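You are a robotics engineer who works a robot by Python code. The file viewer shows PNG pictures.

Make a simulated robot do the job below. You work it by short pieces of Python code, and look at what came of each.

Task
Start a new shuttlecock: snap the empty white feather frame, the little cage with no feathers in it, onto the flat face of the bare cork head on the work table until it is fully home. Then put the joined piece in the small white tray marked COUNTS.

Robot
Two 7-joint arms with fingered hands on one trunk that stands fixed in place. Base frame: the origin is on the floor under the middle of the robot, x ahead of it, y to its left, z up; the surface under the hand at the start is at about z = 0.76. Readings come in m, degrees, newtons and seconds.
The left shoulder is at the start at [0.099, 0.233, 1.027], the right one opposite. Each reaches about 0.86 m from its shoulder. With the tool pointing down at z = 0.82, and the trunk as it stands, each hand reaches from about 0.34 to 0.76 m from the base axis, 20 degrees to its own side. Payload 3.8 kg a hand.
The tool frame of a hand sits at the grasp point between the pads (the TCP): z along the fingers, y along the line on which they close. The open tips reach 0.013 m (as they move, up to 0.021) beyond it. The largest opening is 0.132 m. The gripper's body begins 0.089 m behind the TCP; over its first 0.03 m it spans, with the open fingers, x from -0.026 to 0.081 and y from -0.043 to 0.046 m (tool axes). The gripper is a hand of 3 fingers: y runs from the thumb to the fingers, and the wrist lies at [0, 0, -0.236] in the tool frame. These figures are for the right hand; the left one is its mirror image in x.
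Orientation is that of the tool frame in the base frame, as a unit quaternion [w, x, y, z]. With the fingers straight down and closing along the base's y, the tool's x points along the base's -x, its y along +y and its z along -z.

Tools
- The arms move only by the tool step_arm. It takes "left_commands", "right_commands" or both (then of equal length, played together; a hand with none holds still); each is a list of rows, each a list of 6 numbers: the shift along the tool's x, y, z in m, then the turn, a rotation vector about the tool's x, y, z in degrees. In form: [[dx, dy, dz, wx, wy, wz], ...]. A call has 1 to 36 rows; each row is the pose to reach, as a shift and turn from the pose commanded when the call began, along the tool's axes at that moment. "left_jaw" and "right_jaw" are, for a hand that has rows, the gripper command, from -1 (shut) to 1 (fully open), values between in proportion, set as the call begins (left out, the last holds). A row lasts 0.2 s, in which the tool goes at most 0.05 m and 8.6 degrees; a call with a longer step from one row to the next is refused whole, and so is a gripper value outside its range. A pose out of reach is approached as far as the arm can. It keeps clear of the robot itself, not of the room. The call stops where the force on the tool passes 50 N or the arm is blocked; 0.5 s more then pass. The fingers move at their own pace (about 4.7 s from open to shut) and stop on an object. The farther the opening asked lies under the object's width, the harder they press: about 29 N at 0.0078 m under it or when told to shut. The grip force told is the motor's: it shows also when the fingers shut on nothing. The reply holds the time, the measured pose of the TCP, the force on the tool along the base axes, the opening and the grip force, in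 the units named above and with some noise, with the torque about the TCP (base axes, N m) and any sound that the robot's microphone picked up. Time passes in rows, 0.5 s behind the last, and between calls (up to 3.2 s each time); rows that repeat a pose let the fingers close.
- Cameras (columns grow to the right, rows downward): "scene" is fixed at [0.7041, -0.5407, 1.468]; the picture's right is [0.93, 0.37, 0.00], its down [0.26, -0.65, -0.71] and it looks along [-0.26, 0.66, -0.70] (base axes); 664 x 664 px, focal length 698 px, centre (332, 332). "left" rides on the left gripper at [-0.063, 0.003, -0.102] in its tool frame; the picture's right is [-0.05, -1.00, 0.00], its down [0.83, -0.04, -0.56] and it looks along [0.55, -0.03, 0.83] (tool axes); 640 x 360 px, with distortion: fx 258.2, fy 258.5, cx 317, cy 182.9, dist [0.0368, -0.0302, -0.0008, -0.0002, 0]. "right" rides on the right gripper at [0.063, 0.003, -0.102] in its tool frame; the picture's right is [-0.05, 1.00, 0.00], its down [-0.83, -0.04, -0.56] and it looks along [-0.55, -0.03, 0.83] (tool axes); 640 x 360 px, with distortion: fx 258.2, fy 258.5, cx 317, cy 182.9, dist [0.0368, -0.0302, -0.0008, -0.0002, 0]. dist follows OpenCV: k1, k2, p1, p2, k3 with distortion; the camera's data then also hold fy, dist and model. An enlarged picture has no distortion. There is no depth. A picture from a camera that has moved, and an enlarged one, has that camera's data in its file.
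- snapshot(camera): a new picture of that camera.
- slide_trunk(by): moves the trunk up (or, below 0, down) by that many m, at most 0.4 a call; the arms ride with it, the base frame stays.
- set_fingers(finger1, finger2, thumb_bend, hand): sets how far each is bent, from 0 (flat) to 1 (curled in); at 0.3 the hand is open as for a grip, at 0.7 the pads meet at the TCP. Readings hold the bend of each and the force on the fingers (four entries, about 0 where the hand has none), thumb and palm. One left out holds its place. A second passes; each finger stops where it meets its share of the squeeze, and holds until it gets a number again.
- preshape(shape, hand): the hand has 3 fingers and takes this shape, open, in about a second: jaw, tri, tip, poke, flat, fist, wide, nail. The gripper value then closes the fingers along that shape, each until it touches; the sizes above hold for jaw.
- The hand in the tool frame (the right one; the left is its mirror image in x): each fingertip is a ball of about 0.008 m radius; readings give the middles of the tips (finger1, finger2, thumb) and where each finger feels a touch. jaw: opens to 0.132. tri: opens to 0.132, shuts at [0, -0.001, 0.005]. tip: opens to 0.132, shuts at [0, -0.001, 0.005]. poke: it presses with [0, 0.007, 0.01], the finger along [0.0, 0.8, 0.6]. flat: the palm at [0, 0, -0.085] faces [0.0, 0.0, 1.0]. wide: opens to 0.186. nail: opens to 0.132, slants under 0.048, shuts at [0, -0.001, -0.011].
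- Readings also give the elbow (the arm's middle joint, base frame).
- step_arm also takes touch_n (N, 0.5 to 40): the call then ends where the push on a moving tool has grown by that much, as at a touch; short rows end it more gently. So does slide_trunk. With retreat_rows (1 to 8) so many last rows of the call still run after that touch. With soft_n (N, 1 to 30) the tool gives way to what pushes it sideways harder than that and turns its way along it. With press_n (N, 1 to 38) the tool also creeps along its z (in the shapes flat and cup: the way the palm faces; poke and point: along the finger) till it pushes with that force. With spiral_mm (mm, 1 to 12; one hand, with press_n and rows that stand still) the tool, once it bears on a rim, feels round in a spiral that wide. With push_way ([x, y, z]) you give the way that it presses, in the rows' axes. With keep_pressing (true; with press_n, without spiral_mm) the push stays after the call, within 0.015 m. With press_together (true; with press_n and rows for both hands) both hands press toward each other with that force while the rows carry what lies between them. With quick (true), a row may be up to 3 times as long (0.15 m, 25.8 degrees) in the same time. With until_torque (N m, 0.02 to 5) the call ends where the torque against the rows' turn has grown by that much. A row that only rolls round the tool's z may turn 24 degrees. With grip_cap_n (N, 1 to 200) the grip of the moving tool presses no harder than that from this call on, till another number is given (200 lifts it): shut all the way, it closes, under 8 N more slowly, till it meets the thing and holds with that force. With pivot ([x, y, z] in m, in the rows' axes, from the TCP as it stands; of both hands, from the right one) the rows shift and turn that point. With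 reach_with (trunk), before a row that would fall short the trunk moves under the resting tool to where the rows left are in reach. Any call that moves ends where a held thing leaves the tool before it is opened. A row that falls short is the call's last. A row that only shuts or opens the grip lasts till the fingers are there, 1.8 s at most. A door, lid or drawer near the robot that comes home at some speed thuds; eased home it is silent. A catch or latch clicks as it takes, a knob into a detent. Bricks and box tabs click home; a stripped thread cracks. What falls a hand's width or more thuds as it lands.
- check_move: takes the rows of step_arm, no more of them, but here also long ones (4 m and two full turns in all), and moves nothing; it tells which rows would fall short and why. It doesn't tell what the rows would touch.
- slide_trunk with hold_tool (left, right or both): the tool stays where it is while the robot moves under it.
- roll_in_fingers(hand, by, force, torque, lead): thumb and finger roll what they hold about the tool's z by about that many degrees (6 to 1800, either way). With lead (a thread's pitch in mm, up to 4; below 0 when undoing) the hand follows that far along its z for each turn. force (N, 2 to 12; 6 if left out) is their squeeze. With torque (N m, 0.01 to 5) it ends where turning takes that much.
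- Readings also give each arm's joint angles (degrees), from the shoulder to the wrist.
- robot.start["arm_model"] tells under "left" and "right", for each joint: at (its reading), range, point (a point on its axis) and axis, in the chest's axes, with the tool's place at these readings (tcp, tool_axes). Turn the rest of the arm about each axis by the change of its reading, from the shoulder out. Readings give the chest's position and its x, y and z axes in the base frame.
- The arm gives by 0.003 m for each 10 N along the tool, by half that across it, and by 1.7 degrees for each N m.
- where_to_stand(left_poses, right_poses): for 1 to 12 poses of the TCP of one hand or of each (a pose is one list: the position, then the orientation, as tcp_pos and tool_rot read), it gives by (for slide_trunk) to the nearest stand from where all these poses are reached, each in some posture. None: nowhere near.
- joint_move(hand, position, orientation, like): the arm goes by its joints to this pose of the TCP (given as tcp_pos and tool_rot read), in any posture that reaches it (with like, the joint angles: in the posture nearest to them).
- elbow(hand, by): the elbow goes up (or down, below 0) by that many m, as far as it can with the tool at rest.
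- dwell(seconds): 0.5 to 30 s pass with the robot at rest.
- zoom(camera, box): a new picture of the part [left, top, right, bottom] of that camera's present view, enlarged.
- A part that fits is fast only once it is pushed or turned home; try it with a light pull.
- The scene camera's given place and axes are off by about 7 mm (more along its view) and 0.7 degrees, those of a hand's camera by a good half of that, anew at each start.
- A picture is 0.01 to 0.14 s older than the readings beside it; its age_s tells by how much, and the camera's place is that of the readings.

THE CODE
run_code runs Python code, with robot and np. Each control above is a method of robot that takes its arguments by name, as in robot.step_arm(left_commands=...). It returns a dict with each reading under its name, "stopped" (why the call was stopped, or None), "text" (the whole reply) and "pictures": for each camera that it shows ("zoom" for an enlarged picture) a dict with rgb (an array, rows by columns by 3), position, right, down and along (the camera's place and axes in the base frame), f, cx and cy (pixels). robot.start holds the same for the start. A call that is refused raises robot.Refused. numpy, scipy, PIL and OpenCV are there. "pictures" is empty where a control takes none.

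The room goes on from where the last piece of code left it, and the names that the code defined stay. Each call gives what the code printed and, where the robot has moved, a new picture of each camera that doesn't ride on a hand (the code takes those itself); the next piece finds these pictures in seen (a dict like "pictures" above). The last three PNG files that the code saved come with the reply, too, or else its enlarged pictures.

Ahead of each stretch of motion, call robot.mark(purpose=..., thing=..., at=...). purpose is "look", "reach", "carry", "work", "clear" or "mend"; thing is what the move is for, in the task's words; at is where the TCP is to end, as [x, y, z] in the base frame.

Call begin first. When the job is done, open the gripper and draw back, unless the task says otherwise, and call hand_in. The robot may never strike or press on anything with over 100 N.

Request:
begin()

```text
The code runs in /workdir/runs/start0.
time_s: 0.0
left_tcp_pos: [0.528, 0.2277, 1.04]
left_tool_rot: [0.0, 0.0, 1.0, 0.0]
left_force: [0.0, -0.3, -0.6]
left_wrist_torque: [-0.03, -0.01, 0.01]
left_opening: 0.1319
left_gripper_force: 0.0
left_shape: jaw
left_bend: [0.3, 0.3, 0.3]
left_finger forces: [0.0, 0.0, 0.1, 0.1, 0.0, 0.0]
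left_fingertips: [[-0.012, 0.0741, 0.0046], [0.0123, 0.0739, 0.0046], [-0.0001, -0.0758, 0.004]]
left_joint angles: [134.4, 70.5, -65.4, 85.5, -71.5, 115.2, -38.8]
left_elbow: [0.341, 0.4166, 1.1395]
right_tcp_pos: [0.4599, -0.2835, 0.9622]
right_tool_rot: [0.001, 0.0, 1.0, -0.001]
right_force: [-1.0, -0.4, -0.4]
right_wrist_torque: [-0.02, 0.0, -0.01]
right_opening: 0.1317
right_gripper_force: 0.0
right_shape: jaw
right_bend: [0.3, 0.3, 0.3]
right_finger forces: [0.1, 0.1, 0.0, 0.0, 0.0, 0.1]
right_fingertips: [[0.0115, 0.0741, 0.0046], [-0.0116, 0.074, 0.004], [-0.0002, -0.0751, 0.004]]
right_joint angles: [104.2, 82.8, -37.9, 109.7, 106.7, -115.2, -32.7]
right_elbow: [0.291, -0.491, 1.0644]
trunk travel left (down, up): [-0.316, 0.165]
chest position: [0.0524, 0.0004, 1.0176]
chest axes: [[0.8526, -0.0002, -0.5225], [0.0002, 1.0, 0.0], [0.5225, -0.0001, 0.8526]]
at 0 s; pictures: scene
```

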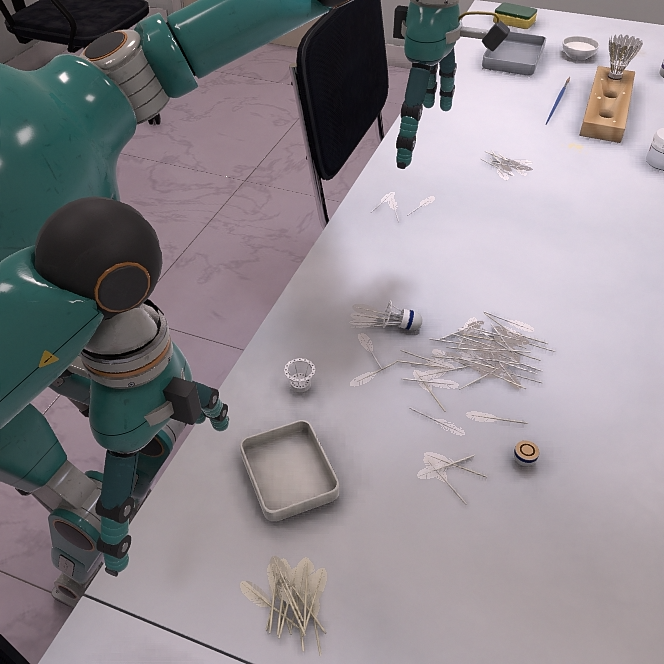

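```python
from PIL import Image
import json
print(robot.start.keys())
p=robot.start['pictures']['scene']
print({k:v for k,v in p.items() if k!='rgb'})
def Z(cam,box,name):
    r=robot.zoom(camera=cam,box=box)
    p=r['pictures']['zoom']
    Image.fromarray(p['rgb']).save(name)
    print({k:v for k,v in p.items() if k!='rgb'})
    return p
z1=Z('scene',[260,335,340,415],'z1.png')
z2=Z('scene',[486,413,566,493],'z2.png')
z3=Z('scene',[220,400,360,540],'z3.png')
```

```text
dict_keys(['stopped', 'text', 'time_s', 'left_tcp_pos', 'left_tool_rot', 'left_force', 'left_wrist_torque', 'left_opening', 'left_gripper_force', 'left_shape', 'left_bend', 'left_finger forces', 'left_fingertips', 'left_joint angles', 'left_elbow', 'right_tcp_pos', 'right_tool_rot', 'right_force', 'right_wrist_torque', 'right_opening', 'right_gripper_force', 'right_shape', 'right_bend', 'right_finger forces', 'right_fingertips', 'right_joint angles', 'right_elbow', 'trunk travel left (down, up)', 'chest position', 'chest axes', 'pictures', 'arm_model'])
{'position': array([ 0.7041, -0.5407,  1.468 ]), 'right': array([0.9295, 0.3689, 0.    ]), 'down': array([ 0.2588, -0.6523, -0.7124]), 'along': array([-0.2628,  0.6622, -0.7017]), 'f': 698.3, 'cx': 332.0, 'cy': 332.0, 'age_s': 0.016}
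{'position': array([ 0.7041, -0.5407,  1.468 ]), 'right': array([0.9295, 0.3689, 0.    ]), 'down': array([ 0.2588, -0.6523, -0.7124]), 'along': array([-0.2628,  0.6622, -0.7017]), 'f': 5795.5, 'cx': 597.6, 'cy': -24.9, 'age_s': 0.016}
{'position': array([ 0.7041, -0.5407,  1.468 ]), 'right': array([0.9295, 0.3689, 0.    ]), 'down': array([ 0.2588, -0.6523, -0.7124]), 'along': array([-0.2628,  0.6622, -0.7017]), 'f': 5795.5, 'cx': -1278.2, 'cy': -672.3, 'age_s': 0.016}
{'position': array([ 0.7041, -0.5407,  1.468 ]), 'right': array([0.9295, 0.3689, 0.    ]), 'down': array([ 0.2588, -0.6523, -0.7124]), 'along': array([-0.2628,  0.6622, -0.7017]), 'f': 3311.7, 'cx': 531.2, 'cy': -322.5, 'age_s': 0.016}
at 0 s; pictures: z1.png, z2.png, z3.png
```

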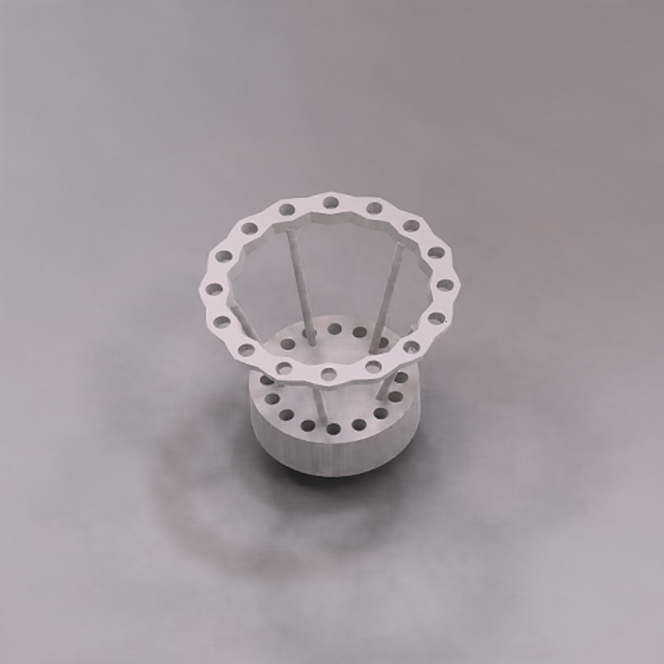

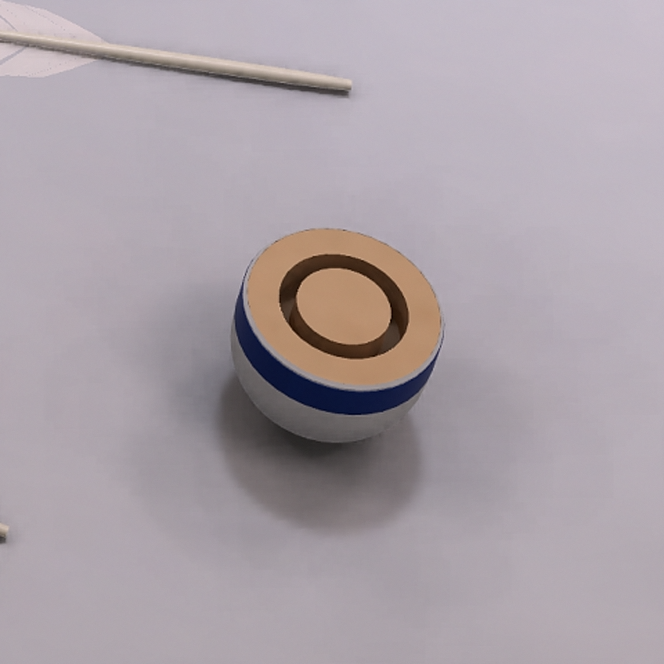

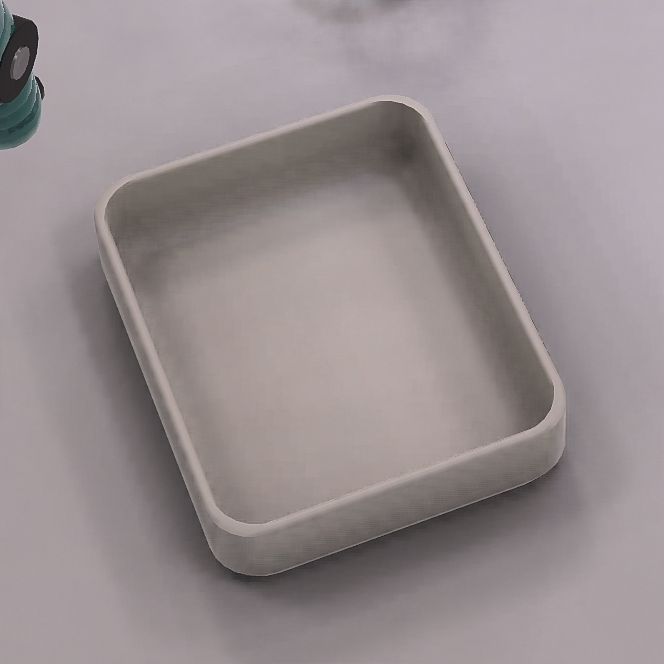

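```python
def S(cam,name):
    r=robot.snapshot(camera=cam)
    p=r['pictures'][cam]
    Image.fromarray(p['rgb']).save(name)
    print({k:v for k,v in p.items() if k!='rgb'})
    return p
sl0=S('left','l.png'); sr0=S('right','r.png')
z4=Z('scene',[340,270,440,370],'z4.png')
print(robot.start['arm_model'])
```

```text
{'position': array([0.5915, 0.2322, 1.1429]), 'right': array([ 0.0547, -0.9985, -0.0012]), 'down': array([-0.8307, -0.0462,  0.5548]), 'along': array([-0.5541, -0.0293, -0.832 ]), 'f': 258.2, 'cx': 317.0, 'cy': 182.9, 'fy': 258.5, 'dist': array([ 0.0368, -0.0302, -0.0008, -0.0002,  0.    ]), 'model': 'radial', 'age_s': 0.044}
{'position': array([ 0.3957, -0.279 ,  1.0661]), 'right': array([ 0.0527,  0.9986, -0.    ]), 'down': array([ 0.8295, -0.0438,  0.5568]), 'along': array([ 0.556 , -0.0293, -0.8306]), 'f': 258.2, 'cx': 317.0, 'cy': 182.9, 'fy': 258.5, 'dist': array([ 0.0368, -0.0302, -0.0008, -0.0002,  0.    ]), 'model': 'radial', 'age_s': 0.051}
{'position': array([ 0.7041, -0.5407,  1.468 ]), 'right': array([0.9295, 0.3689, 0.    ]), 'down': array([ 0.2588, -0.6523, -0.7124]), 'along': array([-0.2628,  0.6622, -0.7017]), 'f': 4636.4, 'cx': -53.1, 'cy': 411.7, 'age_s': 0.016}
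{'left': {'at': [134.42, 70.52, -65.38, 85.49, -71.5, 115.16, -38.84], 'range': [[-66.0, 170.0], [-23.0, 147.0], [-147.0, 147.0], [2.0, 144.0], [-164.0, 164.0], [-115.0, 115.0], [-172.0, 172.0]], 'point': [[0.02, 0.1739, 0.0], [0.0346, 0.2327, 0.0331], [0.0758, 0.2948, 0.0947], [0.1789, 0.4175, 0.2564], [0.2159, 0.3711, 0.3365], [0.2689, 0.2285, 0.47], [0.2976, 0.2285, 0.4231]], 'axis': [[0.0, -0.9553, -0.2955], [-0.6999, -0.2111, 0.6823], [-0.4265, -0.6427, -0.6364], [0.875, -0.115, -0.4703], [-0.262, 0.7046, -0.6595], [0.6638, 0.6276, 0.4068], [-0.5227, 0.0002, 0.8525]], 'slides': [False, False, False, False, False, False, False], 'tcp': [0.3924, 0.2285, 0.2685], 'tool_axes': [[-0.8525, -0.0007, -0.5227], [-0.0004, 1.0, -0.0005], [0.5227, -0.0002, -0.8525]]}, 'right': {'at': [104.22, 82.82, -37.91, 109.67, 106.67, -115.17, -32.69], 'range': [[-66.0, 170.0], [-23.0, 147.0], [-147.0, 147.0], [2.0, 144.0], [-164.0, 164.0], [-115.0, 115.0], [-172.0, 172.0]], 'point': [[0.02, -0.1739, 0.0], [0.0398, -0.2354, 0.0243], [0.0785, -0.3167, 0.0597], [0.1791, -0.4912, 0.1656], [0.2121, -0.437, 0.2424], [0.2514, -0.2828, 0.3675], [0.2802, -0.2829, 0.3206]], 'axis': [[0.0, -0.9553, 0.2955], [0.2456, -0.2865, -0.9261], [0.4, -0.8402, 0.366], [-0.8475, -0.1872, 0.4967], [0.1938, 0.762, 0.6179], [0.7164, -0.5402, 0.4415], [0.5242, -0.0008, -0.8516]], 'slides': [False, False, False, False, False, False, False], 'tcp': [0.3753, -0.283, 0.1662], 'tool_axes': [[-0.8516, 0.0002, -0.5242], [0.0006, 1.0, -0.0006], [0.5242, -0.0008, -0.8516]]}}
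at 0 s; pictures: l.png, r.png, z4.png
```

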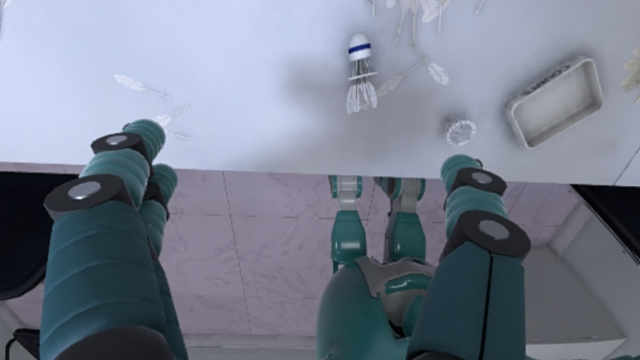

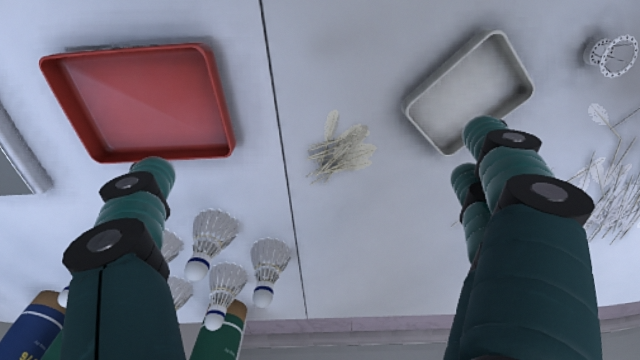

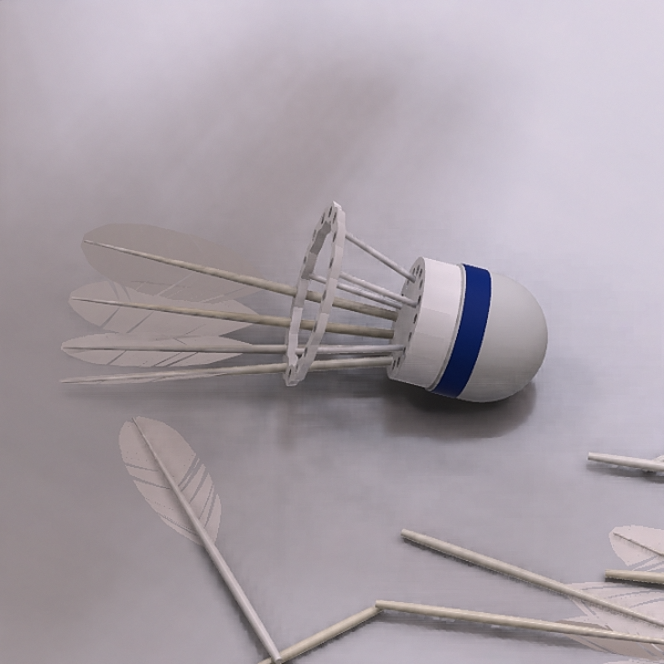

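```python
zl1=Z('left',[495,45,615,160],'z1.png')
zl2=Z('left',[430,100,490,160],'z2.png')
zr1=Z('right',[570,20,640,90],'z3.png')
```

```text
{'position': array([0.5915, 0.2322, 1.1429]), 'right': array([ 0.0547, -0.9985, -0.0012]), 'down': array([-0.8307, -0.0462,  0.5548]), 'along': array([-0.5541, -0.0293, -0.832 ]), 'f': 781.8, 'cx': -409.1, 'cy': 426.2, 'age_s': 0.044}
{'position': array([0.5915, 0.2322, 1.1429]), 'right': array([ 0.0547, -0.9985, -0.0012]), 'down': array([-0.8307, -0.0462,  0.5548]), 'along': array([-0.5541, -0.0293, -0.832 ]), 'f': 1557.1, 'cx': -534.5, 'cy': 494.4, 'age_s': 0.044}
{'position': array([ 0.3957, -0.279 ,  1.0661]), 'right': array([ 0.0527,  0.9986, -0.    ]), 'down': array([ 0.8295, -0.0438,  0.5568]), 'along': array([ 0.556 , -0.0293, -0.8306]), 'f': 1118.3, 'cx': -979.5, 'cy': 757.4, 'age_s': 0.051}
at 0 s; pictures: z1.png, z2.png, z3.png
```

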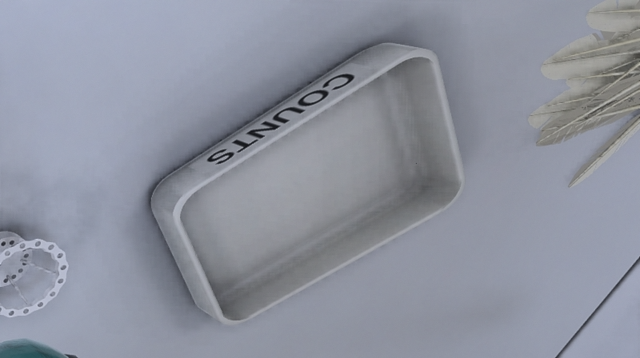

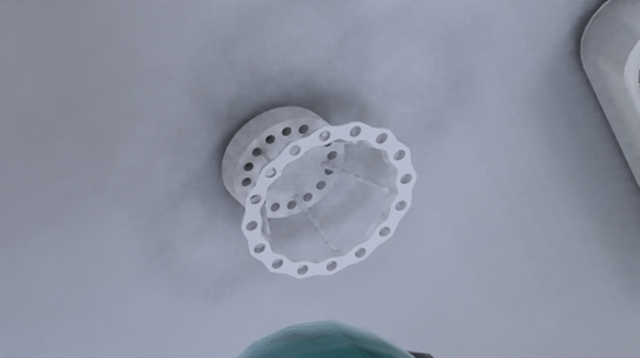

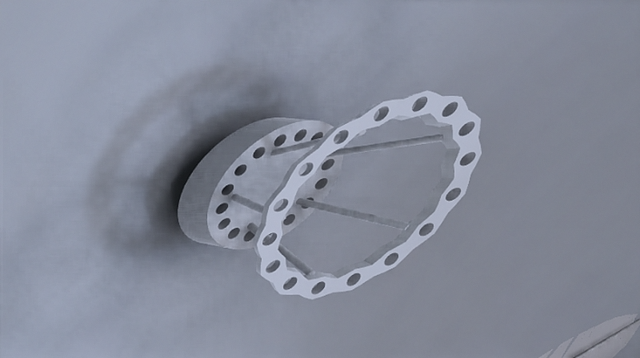

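```python
import cv2
from scipy.spatial.transform import Rotation as Rot
from scipy.optimize import least_squares
np.set_printoptions(precision=4,suppress=True)
def ray(p,u,v):
    if 'dist' in p:
        K=np.array([[p['f'],0,p['cx']],[0,p['fy'],p['cy']],[0,0,1]])
        x,y=cv2.undistortPoints(np.array([[[u,v]]],float),K,p['dist'])[0,0]
    else:
        x,y=(u-p['cx'])/p['f'],(v-p['cy'])/p['f']
    d=p['along']+x*p['right']+y*p['down']
    return np.array(p['position']),d/np.linalg.norm(d)
def atz(p,u,v,z):
    o,d=ray(p,u,v); return o+d*(z-o[2])/d[2]
def tri(obs):
    A=np.zeros((3,3));b=np.zeros(3);rs=[]
    for p,u,v in obs:
        o,d=ray(p,u,v);M=np.eye(3)-np.outer(d,d);A+=M;b+=M@o;rs.append((o,M))
    X=np.linalg.solve(A,b)
    return X,[round(float(np.linalg.norm(M@(X-o))),4) for o,M in rs]
def proj(p,X):
    X=np.atleast_2d(X)-p['position']
    c=np.stack([X@p['right'],X@p['down'],X@p['along']],1)
    if 'dist' in p:
        K=np.array([[p['f'],0,p['cx']],[0,p['fy'],p['cy']],[0,0,1]])
        return cv2.projectPoints(c,np.zeros(3),np.zeros(3),K,p['dist'])[0][:,0]
    return np.stack([p['cx']+p['f']*c[:,0]/c[:,2],p['cy']+p['f']*c[:,1]/c[:,2]],1)
print('ring',tri([(z1,329.5,287),(zl2,329,200),(zr1,369,196)]))
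print('ring LR',tri([(zl2,329,200),(zr1,369,196)]))
print('base top',tri([(z1,334,379),(zl2,289,168),(zr1,276,185)]))
print('base top LR',tri([(zl2,289,168),(zr1,276,185)]))
for z in (0.775,0.78,0.785,0.79): print('cork',atz(z2,344,306,z))
d=np.dot(atz(z2,344,306,0.783)-z2['position'],z2['along'])
print('cork dia',205/z2['f']*d,'groove',130/z2['f']*d,96/z2['f']*d)
d=np.dot(atz(z1,329,287,0.80)-z2['position'],z2['along']);print('ring dia',260/z2['f']*d)
d=np.dot(atz(z1,334,379,0.775)-z2['position'],z2['along']);print('base dia',172/z2['f']*d)
for uv in [(100,190),(410,90),(570,410),(230,540)]: print(atz(z3,*uv,0.785))
z5=Z('scene',[380,300,640,560],'z1.png')
```

```text
ring (array([0.4457, 0.0153, 0.792 ]), [0.0077, 0.0079, 0.0008])
ring LR (array([0.4497, 0.0168, 0.79  ]), [0.0038, 0.0038])
base top (array([0.4457, 0.0153, 0.7704]), [0.0077, 0.0075, 0.0008])
base top LR (array([0.4496, 0.0168, 0.7683]), [0.0034, 0.0034])
cork [0.7387 0.0118 0.775 ]
cork [0.7385 0.0078 0.78  ]
cork [0.7382 0.0039 0.785 ]
cork [ 0.738  -0.0001  0.79  ]
cork dia 0.029476913853694293 groove 0.01869267707795248 0.013803823072949521
ring dia 0.04049324653968141
base dia 0.027372060344863735
[ 0.4149 -0.109   0.785 ]
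[ 0.4755 -0.0504  0.785 ]
[ 0.5494 -0.1256  0.785 ]
[ 0.4886 -0.1875  0.785 ]
{'position': array([ 0.7041, -0.5407,  1.468 ]), 'right': array([0.9295, 0.3689, 0.    ]), 'down': array([ 0.2588, -0.6523, -0.7124]), 'along': array([-0.2628,  0.6622, -0.7017]), 'f': 1783.2, 'cx': -122.6, 'cy': 81.7, 'age_s': 0.016}
at 0 s; pictures: z1.png
```

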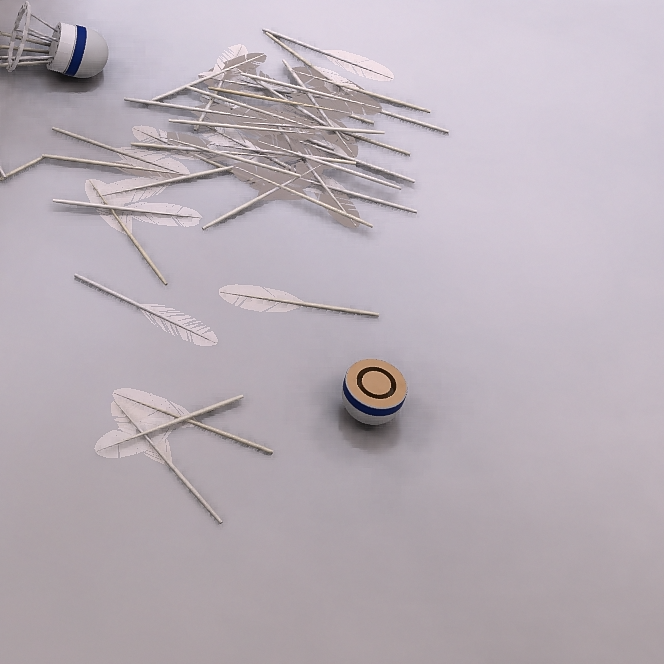

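```python
zh1=Z('scene',[350,20,510,180],'z1.png')
zh2=Z('scene',[50,370,270,590],'z2.png')
q=[0,0,1,0]
for h in ('left','right'):
    for poses in ([[0.738,0.005,0.80]+q],[[0.447,0.016,0.77]+q],[[0.738,0.005,0.80]+q,[0.738,0.005,0.85]+q,[0.447,0.016,0.77]+q,[0.48,-0.12,0.8]+q]):
        r=robot.where_to_stand(**{h+'_poses':poses}); print(h,len(poses),r['text'])
```

```text
{'position': array([ 0.7041, -0.5407,  1.468 ]), 'right': array([0.9295, 0.3689, 0.    ]), 'down': array([ 0.2588, -0.6523, -0.7124]), 'along': array([-0.2628,  0.6622, -0.7017]), 'f': 2897.8, 'cx': -74.7, 'cy': 1294.8, 'age_s': 0.016}
{'position': array([ 0.7041, -0.5407,  1.468 ]), 'right': array([0.9295, 0.3689, 0.    ]), 'down': array([ 0.2588, -0.6523, -0.7124]), 'along': array([-0.2628,  0.6622, -0.7017]), 'f': 2107.5, 'cx': 851.1, 'cy': -114.7, 'age_s': 0.016}
left 1 by: None
left 1 by: 0.0
left 4 by: None
right 1 by: None
right 1 by: 0.0
right 4 by: None
at 0 s; pictures: scene, z1.png, z2.png
```

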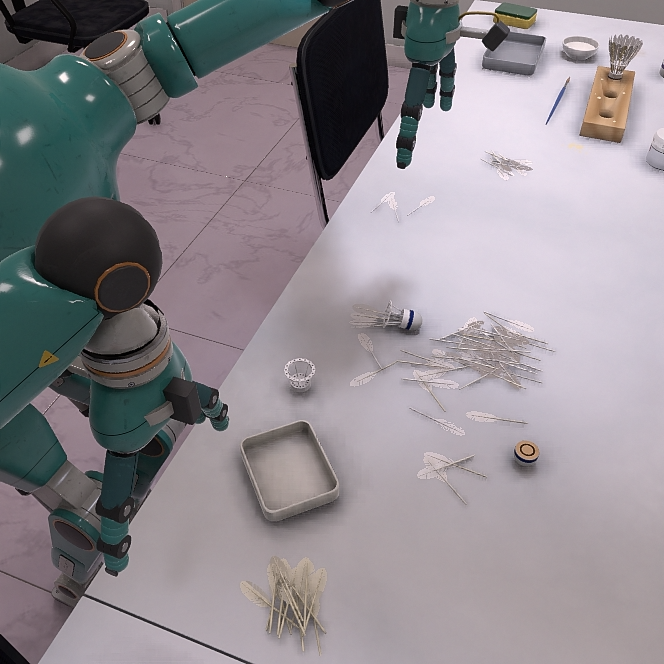

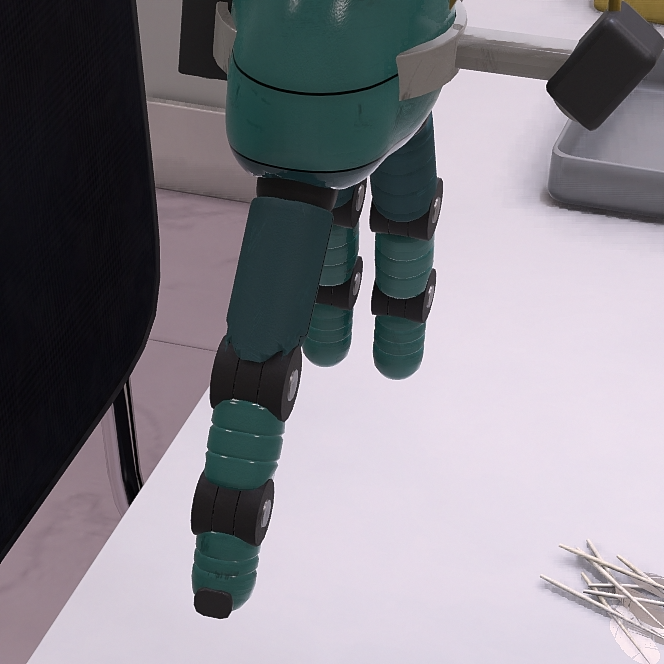

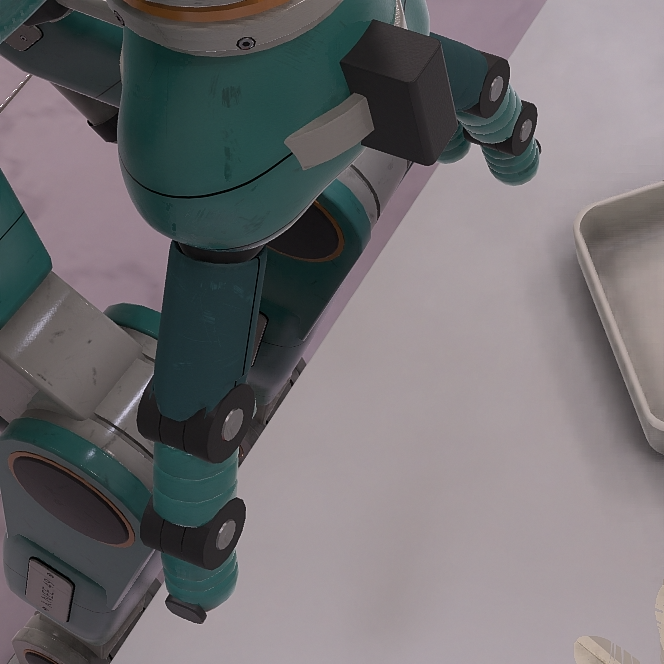

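```python
def q2R(q): return Rot.from_quat([q[1],q[2],q[3],q[0]])
def R2q(R):
    q=R.as_quat(); return [float(q[3]),float(q[0]),float(q[1]),float(q[2])]
R0=q2R([0,0,1,0])
def ori(yaw,tilt): return Rot.from_euler('z',yaw,degrees=True)*Rot.from_euler('y',-tilt,degrees=True)*R0
print(ori(20,20).as_matrix())
st=robot.start
def rel(p0,Ra,p,R):
    return list(Ra.inv().apply(np.array(p)-p0))+list((Ra.inv()*R).as_rotvec(degrees=True))
p0=np.array(st['right_tcp_pos']);Ra=q2R(st['right_tool_rot'])
for t in (5,10,15,20,25,30):
    r=robot.where_to_stand(right_poses=[[0.738,0.005,0.80]+R2q(ori(20,t)),[0.738,0.005,0.85]+R2q(ori(20,t))])
    r2=robot.where_to_stand(right_poses=[[0.76,0.012,0.80]+R2q(ori(20,t))])
    c=robot.check_move(right_commands=[rel(p0,Ra,[0.43,0.0,0.85],ori(20,t)),rel(p0,Ra,[0.447,0.016,0.785],ori(20,t)),rel(p0,Ra,[0.447,0.016,0.85],ori(20,t)),rel(p0,Ra,[0.738,0.005,0.85],ori(20,t)),rel(p0,Ra,[0.738,0.005,0.80],ori(20,t))])
    print(t,r['text'],r2['text'],c['text'])
```

```text
[[-0.883  -0.342   0.3214]
 [-0.3214  0.9397  0.117 ]
 [-0.342   0.     -0.9397]]
5 by: None by: None right hand would fall short: row 4, 5 (row 4: the arm is stretched; short by 0.046 m and 0.0 degrees; no clear posture reaches the last pose from here; it does with the tool turned by [10.0, -28.0, 0.0] degrees about the base axes; with reach_with the robot looks for a place from which the rows are in reach)
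right fingertips at the last pose, as now bent (base frame): [[0.701, 0.071, 0.795], [0.724, 0.079, 0.797], [0.763, -0.065, 0.797]]
10 by: None by: None right hand would fall short: row 4, 5 (row 4: the arm is stretched; short by 0.023 m and 0.0 degrees; no clear posture reaches the last pose from here; it does with the tool turned by [27.0, -13.0, 4.0] degrees about the base axes; with reach_with the robot looks for a place from which the rows are in reach)
right fingertips at the last pose, as now bent (base frame): [[0.702, 0.071, 0.794], [0.724, 0.079, 0.798], [0.764, -0.065, 0.797]]
15 by: None by: None every row is in reach
right fingertips at the last pose, as now bent (base frame): [[0.702, 0.072, 0.793], [0.724, 0.08, 0.799], [0.764, -0.065, 0.797]]
20 by: None by: None every row is in reach
right fingertips at the last pose, as now bent (base frame): [[0.703, 0.072, 0.792], [0.724, 0.08, 0.8], [0.764, -0.064, 0.797]]
25 by: -0.1 by: None every row is in reach
right fingertips at the last pose, as now bent (base frame): [[0.704, 0.072, 0.791], [0.724, 0.08, 0.801], [0.765, -0.064, 0.797]]
30 by: -0.1 by: -0.1 every row is in reach
right fingertips at the last pose, as now bent (base frame): [[0.705, 0.072, 0.79], [0.724, 0.08, 0.802], [0.765, -0.064, 0.797]]
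at 0 s; pictures: scene
```

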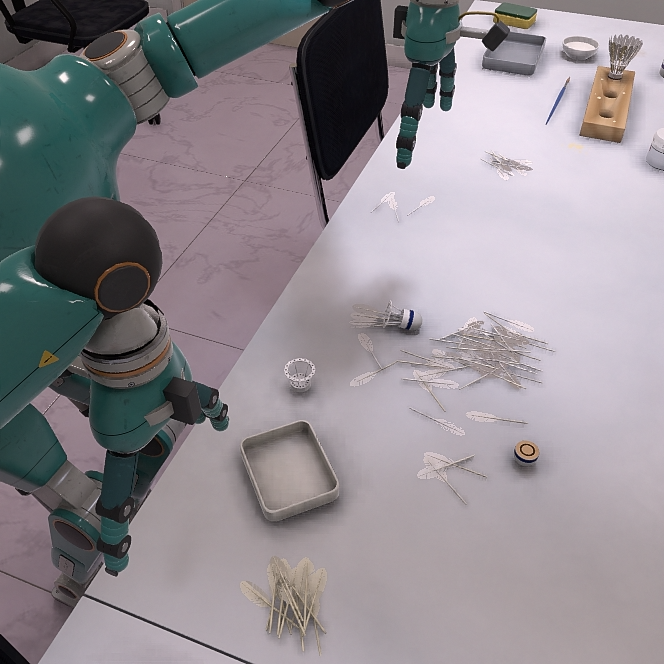

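```python
from scipy.spatial.transform import Slerp
from scipy.special import comb
cmd={'right':[np.array(st['right_tcp_pos']),R0],'left':[np.array(st['left_tcp_pos']),R0]}
def jawv(w): return float(np.clip(-1+2*w/0.132,-1,1))
def plan(h,ctrl,R,vmax=0.04,wmax=7,nmin=3):
    p0,Ra=cmd[h]
    P=np.array([p0]+[np.array(c,float) for c in ctrl]);k=len(P)-1
    t=np.linspace(0,1,400)
    B=sum(comb(k,i)*(t**i*(1-t)**(k-i))[:,None]*P[i] for i in range(k+1))
    s=np.r_[0,np.cumsum(np.linalg.norm(np.diff(B,axis=0),axis=1))];L=s[-1]
    rv=(Ra.inv()*R).as_rotvec(degrees=True)
    n=int(max(nmin,np.ceil(1.57*L/vmax),np.ceil(1.57*np.linalg.norm(rv)/wmax)))
    u=(1-np.cos(np.pi*np.arange(1,n+1)/n))/2
    rows=[]
    for a in u:
        p=np.array([np.interp(a*L,s,B[:,j]) for j in range(3)]) if L>1e-9 else p0
        rows.append([float(x) for x in list(Ra.inv().apply(p-p0))+list(rv*a)])
    return rows,P[-1]
def show(r,h='right'):
    print('stopped',r['stopped'],'t',r['time_s'])
    for k in ('tcp_pos','tool_rot','force','wrist_torque','opening','gripper_force','finger forces','fingertips','joint angles'): print(' ',k,r[h+'_'+k])
    for k in r:
        if k not in st and k!='pictures': print(' ',k,r[k])
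def go(h,ctrl,R,jaw=None,vmax=0.04,wmax=7,nmin=3,**kw):
    global last
    rows,p=plan(h,ctrl,R,vmax,wmax,nmin)
    c=robot.check_move(**{h+'_commands':rows})
    if 'every row is in reach' not in c['text']:
        print(c['text']); return None
    a={h+'_commands':rows}
    if jaw is not None: a[h+'_jaw']=jaw
    r=robot.step_arm(**a,**kw); last=r
    cmd[h]=[p,R] if r['stopped'] is None else [np.array(r[h+'_tcp_pos']),R]
    show(r,h); return r
Rg=ori(0,20)
pre=np.array([0.447,0.016,0.79])-0.055*Rg.apply([0,0,1])
robot.mark(purpose='reach',thing='empty white feather frame',at=[float(x) for x in pre])
r1=go('right',[pre+[0,-0.04,0.06],pre],Rg,jaw=jawv(0.064))
print(pre)
sr1=S('right','r.png')
zs1=Z('scene',[220,260,380,420],'z1.png')
```

```text
stopped None t 3.0
  tcp_pos [0.428, 0.0162, 0.8423]
  tool_rot [0.173, 0.002, 0.985, -0.002]
  force [-0.1, 0.1, 0.1]
  wrist_torque [0.0, 0.01, 0.02]
  opening 0.0632
  gripper_force 0.0
  finger forces [0.1, 0.0, 0.0, 0.0, 0.1, 0.0]
  fingertips [[0.0126, 0.0385, 0.0046], [-0.0117, 0.0385, 0.0058], [0.0, -0.0414, 0.0041]]
  joint angles [123.4, 39.5, -72.6, 121.7, 78.5, -97.0, 18.5]
  right joints allow a turn about the tool's z of [160.0, -190.0]
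[0.4282 0.016  0.8417]
{'position': array([0.3328, 0.02  , 0.917 ]), 'right': array([0.0512, 0.9985, 0.0164]), 'down': array([ 0.5907, -0.0435,  0.8057]), 'along': array([ 0.8053, -0.0316, -0.5921]), 'f': 258.2, 'cx': 317.0, 'cy': 182.9, 'fy': 258.5, 'dist': array([ 0.0368, -0.0302, -0.0008, -0.0002,  0.    ]), 'model': 'radial', 'age_s': 0.044}
{'position': array([ 0.7041, -0.5407,  1.468 ]), 'right': array([0.9295, 0.3689, 0.    ]), 'down': array([ 0.2588, -0.6523, -0.7124]), 'along': array([-0.2628,  0.6622, -0.7017]), 'f': 2897.8, 'cx': 464.8, 'cy': 298.8, 'age_s': 0.043}
at 3 s; pictures: scene, r.png, z1.png
```

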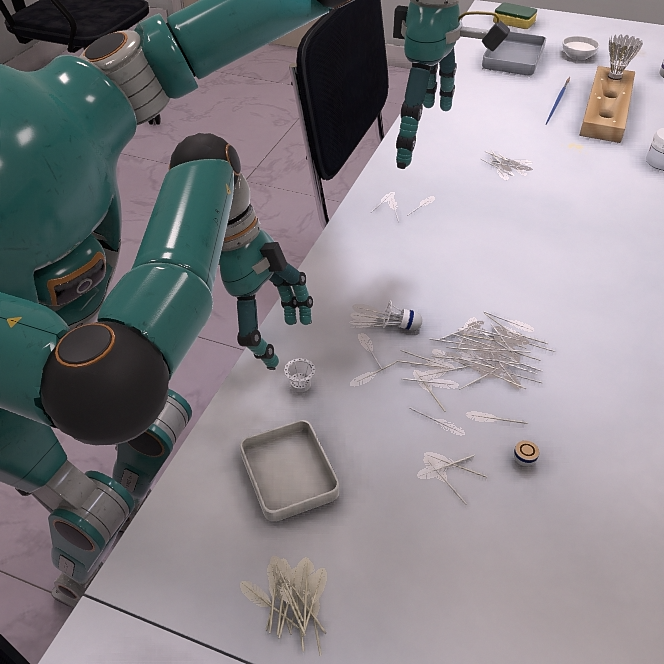

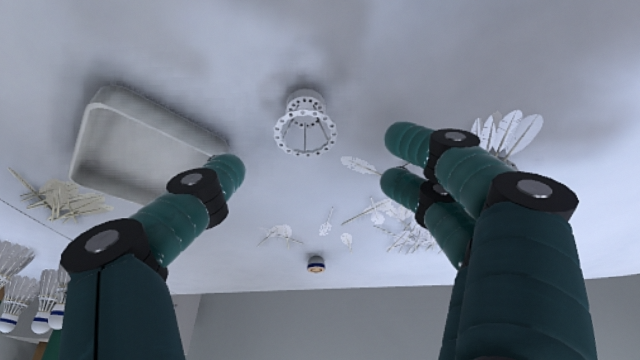

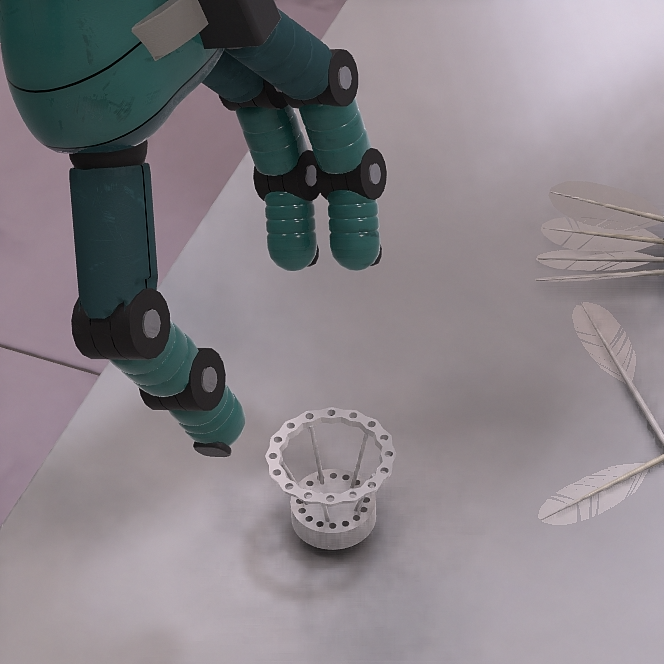

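```python
def Z(cam,box,name=None):
    r=robot.zoom(camera=cam,box=box)
    p=r['pictures']['zoom'];p['cam']=cam;p['r']={k:v for k,v in r.items() if k!='pictures'}
    if name: Image.fromarray(p['rgb']).save(name)
    return p
a1=Z('right',[240,85,375,161],'z1.png')
a2=Z('right',[190,100,460,252],'z2.png')
a3=Z('right',[276,241,356,286],'z3.png')
print(a1['r'].keys()); print(a1['r']['text'])
for a in (a1,a2,a3): print(a['position'],a['along'],a['f'],a['cx'],a['cy'],a['rgb'].shape)
```

```text
dict_keys(['stopped', 'text', '4.75 times; it has an f, cx and cy of its own'])
4.75 times; it has an f, cx and cy of its own
[0.3328 0.02   0.917 ] [ 0.8053 -0.0316 -0.5921] 1227.2 364.6 461.8 (358, 640, 3)
[0.3328 0.02   0.917 ] [ 0.8053 -0.0316 -0.5921] 611.5 301.2 195.3 (358, 640, 3)
[0.3328 0.02   0.917 ] [ 0.8053 -0.0316 -0.5921] 2072.3 328.0 -464.9 (358, 640, 3)
at 3 s; pictures: z1.png, z2.png, z3.png
```

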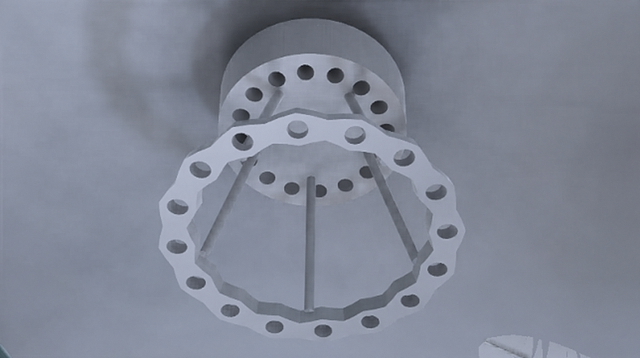

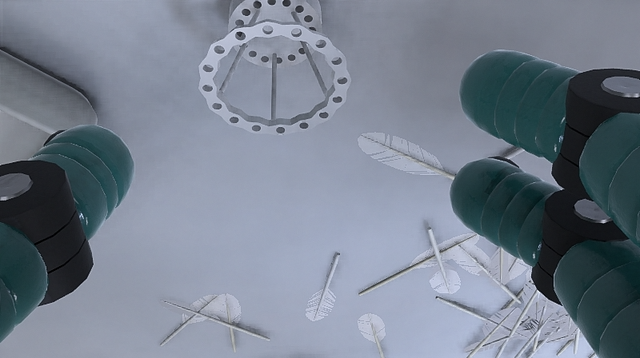

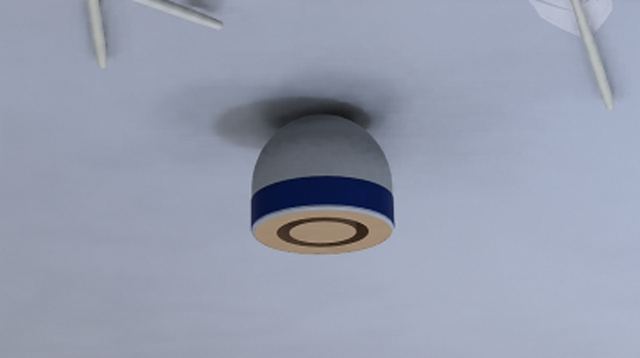

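```python
from scipy.ndimage import map_coordinates, gaussian_filter
def tipsw(r,h='right'):
    return np.array(r[h+'_tcp_pos'])+q2R(r[h+'_tool_rot']).apply(np.array(r[h+'_fingertips']))
print(proj(a2,tipsw(r1)));print(proj(zs1,tipsw(r1)));print(proj(zh1,tipsw(st,'left')));print(proj(zh2,tipsw(st)))
def ballpts(p,c,r,a0,a1_,n=14):
    im=p['rgb'].astype(float); g=gaussian_filter(im[...,0],0.8)
    out=[]
    for a in np.radians(np.linspace(a0,a1_,n)):
        s=np.arange(r*0.7,r*1.3,0.1);x=c[0]+s*np.cos(a);y=c[1]+s*np.sin(a)
        v=map_coordinates(g,[y-0.5,x-0.5],order=3);k=np.argmax(np.gradient(v));out.append((x[k],y[k]))
    return np.array(out)
balls=[(a2,'right',r1,'right',0,ballpts(a2,(503,92),43,125,270)),(a2,'right',r1,'right',1,ballpts(a2,(485,192),35,140,270)),(a2,'right',r1,'right',2,ballpts(a2,(96,162),38,-110,15)),
(zs1,'scene',r1,'right',0,ballpts(zs1,(291,246),25,70,175)),(zs1,'scene',r1,'right',1,ballpts(zs1,(355,245),25,70,175)),(zs1,'scene',r1,'right',2,ballpts(zs1,(219,421),26,-30,50,8)),
(zh1,'scene',st,'left',0,ballpts(zh1,(398,355),24,10,170)),(zh1,'scene',st,'left',1,ballpts(zh1,(327,342),24,10,140)),
(zh2,'scene',st,'right',1,ballpts(zh2,(516,163),22,20,140))]
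def overlay(p,ptsl,name,scale=1):
    im=cv2.resize(p['rgb'],None,fx=scale,fy=scale,interpolation=cv2.INTER_CUBIC).copy()
    cols=[(255,0,0),(0,255,0),(255,255,0),(0,255,255),(255,0,255),(255,128,0)]
    for i,pts in enumerate(ptsl):
        for u,v in pts: cv2.circle(im,(int(round((u*scale-0.5)*16)),int(round((v*scale-0.5)*16))),16,cols[i%6],-1,cv2.LINE_AA,4)
    Image.fromarray(im).save(name)
overlay(a2,[b[5] for b in balls[:3]],'z1.png',2);overlay(zs1,[b[5] for b in balls[3:6]],'z2.png');overlay(zh1,[b[5] for b in balls[6:8]],'z3.png')
```

```text
[[498.2751  98.6244]
 [482.2224 200.0989]
 [ 98.9824 174.4963]]
[[317.8873 265.5891]
 [385.294  268.3147]
 [243.3686 437.7422]]
[[432.303  385.5056]
 [356.728  372.1559]
 [254.9071 614.9336]]
[[473.7782 151.5214]
 [540.6568 172.7011]
 [230.8196 589.2605]]
at 3 s; pictures: z1.png, z2.png, z3.png
```

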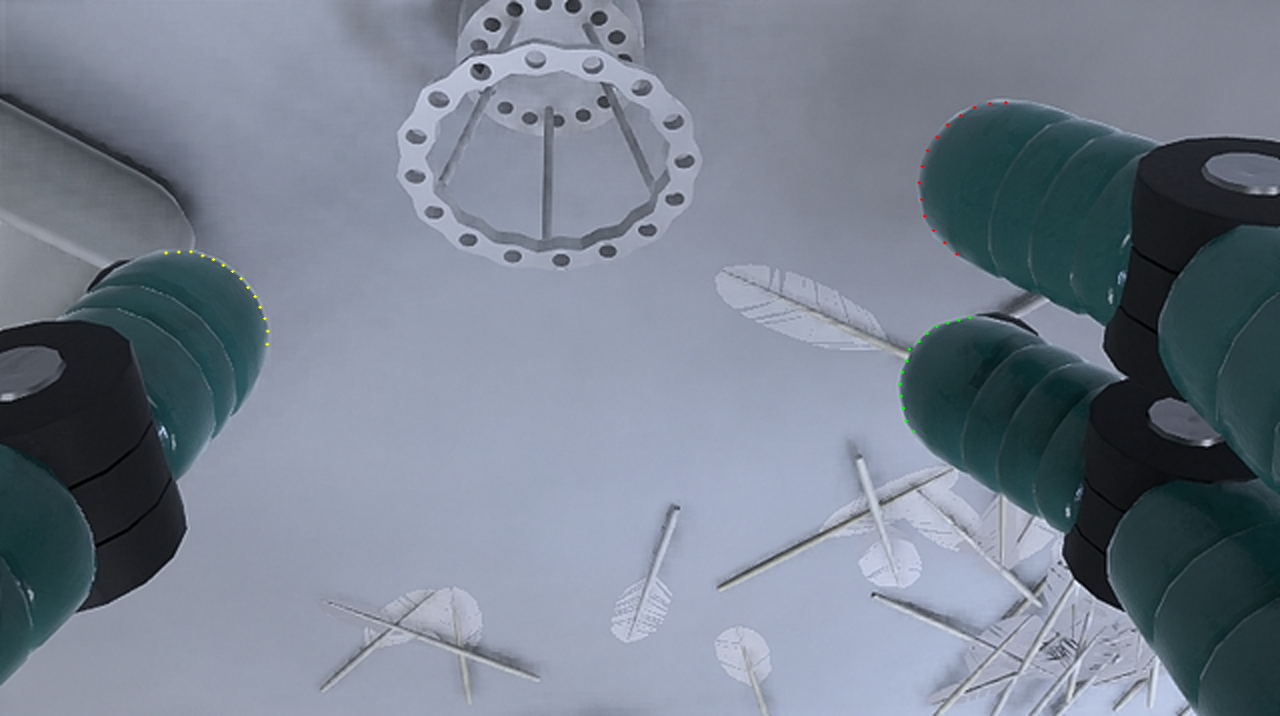

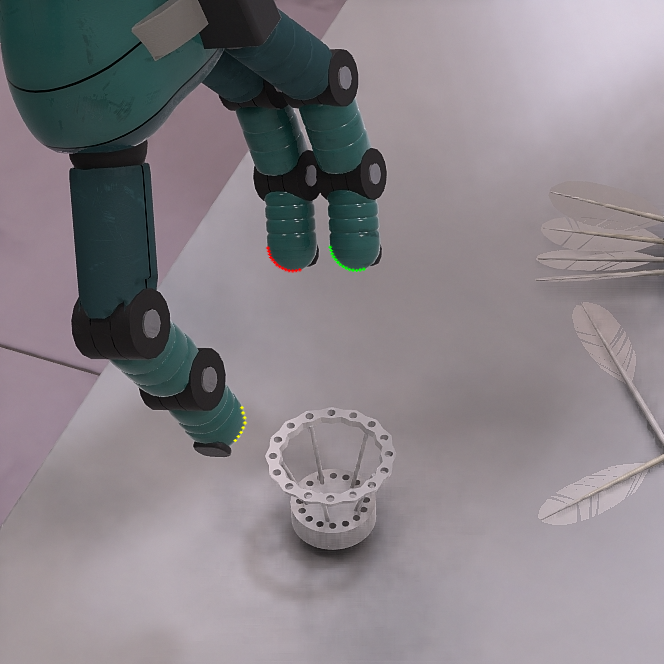

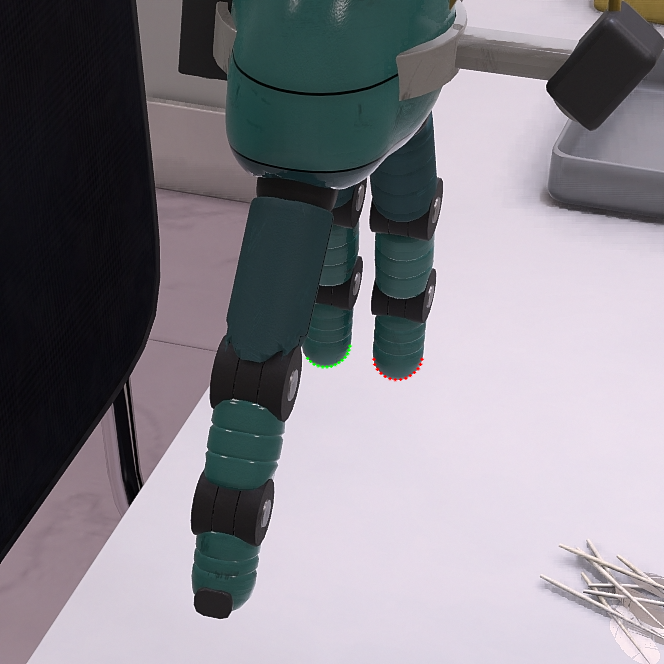

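```python
def corr(p,d):
    M=np.stack([p['right'],p['down'],p['along']],1);U,_,Vt=np.linalg.svd(M);M=U@Vt
    q=dict(p);q['position']=p['position']+M@d[:3];M2=M@Rot.from_rotvec(d[3:6]).as_matrix()
    q['right'],q['down'],q['along']=M2.T;return q
def rays(p,uv):
    uv=np.atleast_2d(np.array(uv,float))
    d=p['along']+((uv[:,0]-p['cx'])/p['f'])[:,None]*p['right']+((uv[:,1]-p['cy'])/p['f'])[:,None]*p['down']
    return d/np.linalg.norm(d,axis=1)[:,None]
H=[(a1,'right',1,[(297,129),(354,134),(403,157),(436,192),(447,231),(437,269),(409,300),(370,321),(323,330),(274,327),(229,310),(195,282),(176,246),(177,206),(199,169),(242,141)]),
(a1,'right',0,[(241,115),(254,94),(276,79),(305,72),(335,75),(361,87),(379,107),(267,178),(292,188),(319,190),(345,185),(367,172)]),
(z1,'scene',1,[(331,202),(374,208),(411,226),(436,253),(445,285),(436,318),(411,347),(373,367),(329,374),(284,368),(246,350),(221,322),(213,289),(223,256),(249,228),(287,209)]),
(z1,'scene',0,[(334,328),(359,332),(401,377),(395,396),(381,413),(359,424),(333,429),(307,425),(286,414),(271,398),(266,380),(288,344)]),
(zr1,'right',1,[(420,103),(450,109),(466,128),(466,158),(453,194),(426,229),(391,259),(353,279),(318,287),(290,283),(273,266),(270,239),(281,205),(306,169),(341,137),(381,113)]),
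(zl2,'left',1,[(356,131),(382,138),(399,155),(406,178),(401,205),(385,231),(360,253),(331,266),(302,270),(277,263),(259,248),(252,226),(255,199),(270,172),(295,149),(324,135)])]
def circ(P):
    A=np.c_[2*P[:,0],2*P[:,1],np.ones(len(P))];s=np.linalg.lstsq(A,(P[:,:2]**2).sum(1),rcond=None)[0];return s[:2]
HI=[]
for p,cam,top,pts in H:
    pts=np.array(pts,float)+0.5
    P=np.array([atz(p,u,v,0.79 if top else 0.768) for u,v in pts]);c=circ(P)
    a=np.degrees(np.arctan2(P[:,1]-c[1],P[:,0]-c[0]));ph=np.degrees(np.angle(np.exp(1j*np.radians(a*16)).mean()))/16
    HI.append((p,cam,top,pts,np.round((a-ph)/22.5)));print(cam,top,c,ph)
tipR={id(r1):np.array([[0.012,0.0388,0.005],[-0.012,0.0388,0.005],[0,-0.041,0.004]])}
ci={'right':0,'scene':6,'left':12}
def res(x):
    out=[x[0:3]/0.003,x[3:6]/0.005,x[6:9]/np.array([0.005,0.005,0.008]),x[9:12]/0.009,x[12:15]/0.003,x[15:18]/0.005]
    F=x[18:21];ph,r1_,r0_,hh=x[21:25];C=x[25:28];rb=x[28:30]
    for p,cam,top,pts,k in HI:
        q=corr(p,x[ci[cam]:ci[cam]+6]);a=ph+np.radians(22.5*k);rr=r1_ if top else r0_
        P=F+np.c_[rr*np.cos(a),rr*np.sin(a),np.full(len(a),0 if top else -hh)]
        e=(proj(q,P)-pts)/q['f']*np.dot(F-q['position'],q['along']);m=e.mean(0)
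        out+=[(e-m).ravel()/0.00012,m/0.0005]
    for p,cam,r,h,i,pts in balls:
        q=corr(p,x[ci[cam]:ci[cam]+6])
        T=np.array(r[h+'_tcp_pos'])+q2R(r[h+'_tool_rot']).apply(tipR.get(id(r),np.array(r[h+'_fingertips']))[i])
        d=np.linalg.norm(np.cross(rays(q,pts),T-q['position']),axis=1)
        out.append((d-rb[int(i==2)])/0.001)
    for p,cam,uv in ((z2,'scene',(344,306.5)),(a3,'right',(323.5,232.5))):
        q=corr(p,x[ci[cam]:ci[cam]+6]);out.append((proj(q,C)[0]-uv)/q['f']*np.dot(C-q['position'],q['along'])/0.0007)
    out.append((rb-0.008)/0.0005)
    return np.concatenate(out)
x0=np.r_[np.zeros(18),0.447,0.016,0.79,0.05,0.018,0.0105,0.022,0.738,0.005,0.783,0.008,0.008]
sol=least_squares(res,x0,x_scale=0.001);X=sol.x
sd=np.sqrt(np.diag(np.linalg.inv(sol.jac.T@sol.jac)))
print(sol.cost,len(sol.fun));print(X[:18].reshape(3,6));print(X[18:]);print(sd[18:])
```

```text
right 1 [0.4524 0.0085] 0.4793082776121553
right 0 [0.4519 0.0086] 0.5381121003728377
scene 1 [0.4367 0.0181] 0.4401501939634692
scene 0 [0.4367 0.0183] 0.49140701886976074
right 1 [0.447  0.0187] 0.42826325297596063
left 1 [0.4528 0.0159] 0.3518330425725452
44.57678973641034 332
[[ 0.001   0.0011  0.005   0.0011 -0.0022  0.0049]
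 [ 0.0046  0.0028  0.0061 -0.0041  0.0046  0.0073]
 [ 0.0047  0.0033 -0.0005 -0.0011  0.0041  0.0071]]
[ 0.45    0.0097  0.7953  0.0007  0.0179  0.0105  0.0216  0.7457 -0.0009
  0.7835  0.0076  0.0086]
[0.0004 0.0004 0.0006 0.0014 0.     0.     0.0007 0.0008 0.0007 0.0008
 0.0002 0.0003]
at 3 s; pictures: none, as the robot has not moved
```

```python
def C_(p,cam=None):
    cam=cam or p['cam'];return corr(p,X[ci[cam]:ci[cam]+6])
def intool(p,r,uv,xt):
    R=q2R(r['right_tool_rot']);o=R.inv().apply(p['position']-np.array(r['right_tcp_pos']));d=R.inv().apply(ray(p,*uv)[1])
    return o+d*(xt-o[0])/d[0]
print('distal',intool(C_(zs1,'scene'),r1,(377,173),-0.021),intool(C_(zs1,'scene'),r1,(210,379),-0.010))
print('distal',intool(C_(a2),r1,(622,87),0.021),intool(C_(a2),r1,(592,211),-0.003),intool(C_(a2),r1,(10,186),0.010))
print('mid',intool(C_(zs1,'scene'),r1,(345,77),-0.022),intool(C_(zs1,'scene'),r1,(152,323),-0.011))
def circle(c,r,n=(0,0,1),N=90):
    n=np.array(n,float);n/=np.linalg.norm(n);a=np.cross([0,1,0],n);a/=np.linalg.norm(a);b=np.cross(n,a);t=np.linspace(0,2*np.pi,N,endpoint=False)
    return np.array(c)+r*(np.cos(t)[:,None]*a+np.sin(t)[:,None]*b)
F=X[18:21].copy();Ck=X[25:28].copy();ez=np.array([0,0,1.])
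for p,cam,nm,sc in ((a1,'right','z1.png',2),(z1,'scene','z2.png',1.5)):
    q=C_(p,cam)
    overlay(p,[proj(q,circle(F,0.0205)),proj(q,circle(F-0.0216*ez,0.0135)),proj(q,circle(F-0.031*ez,0.0135)),proj(q,circle(F-0.0353*ez,0.0085))],nm,sc)
q=C_(a3)
overlay(a3,[proj(q,circle(Ck,0.0145)),proj(q,circle(Ck,0.0092,N=40)),proj(q,circle(Ck-0.009*ez,0.0145,q['position']-Ck))],'z3.png',2)
```

```text
distal [-0.021   0.0512 -0.0134] [-0.01   -0.046  -0.0161]
distal [ 0.021   0.0494 -0.0155] [-0.003   0.0508 -0.0133] [ 0.01   -0.0452 -0.0169]
mid [-0.022   0.0541 -0.0481] [-0.011  -0.0581 -0.048 ]
at 3 s; pictures: z1.png, z2.png, z3.png
```

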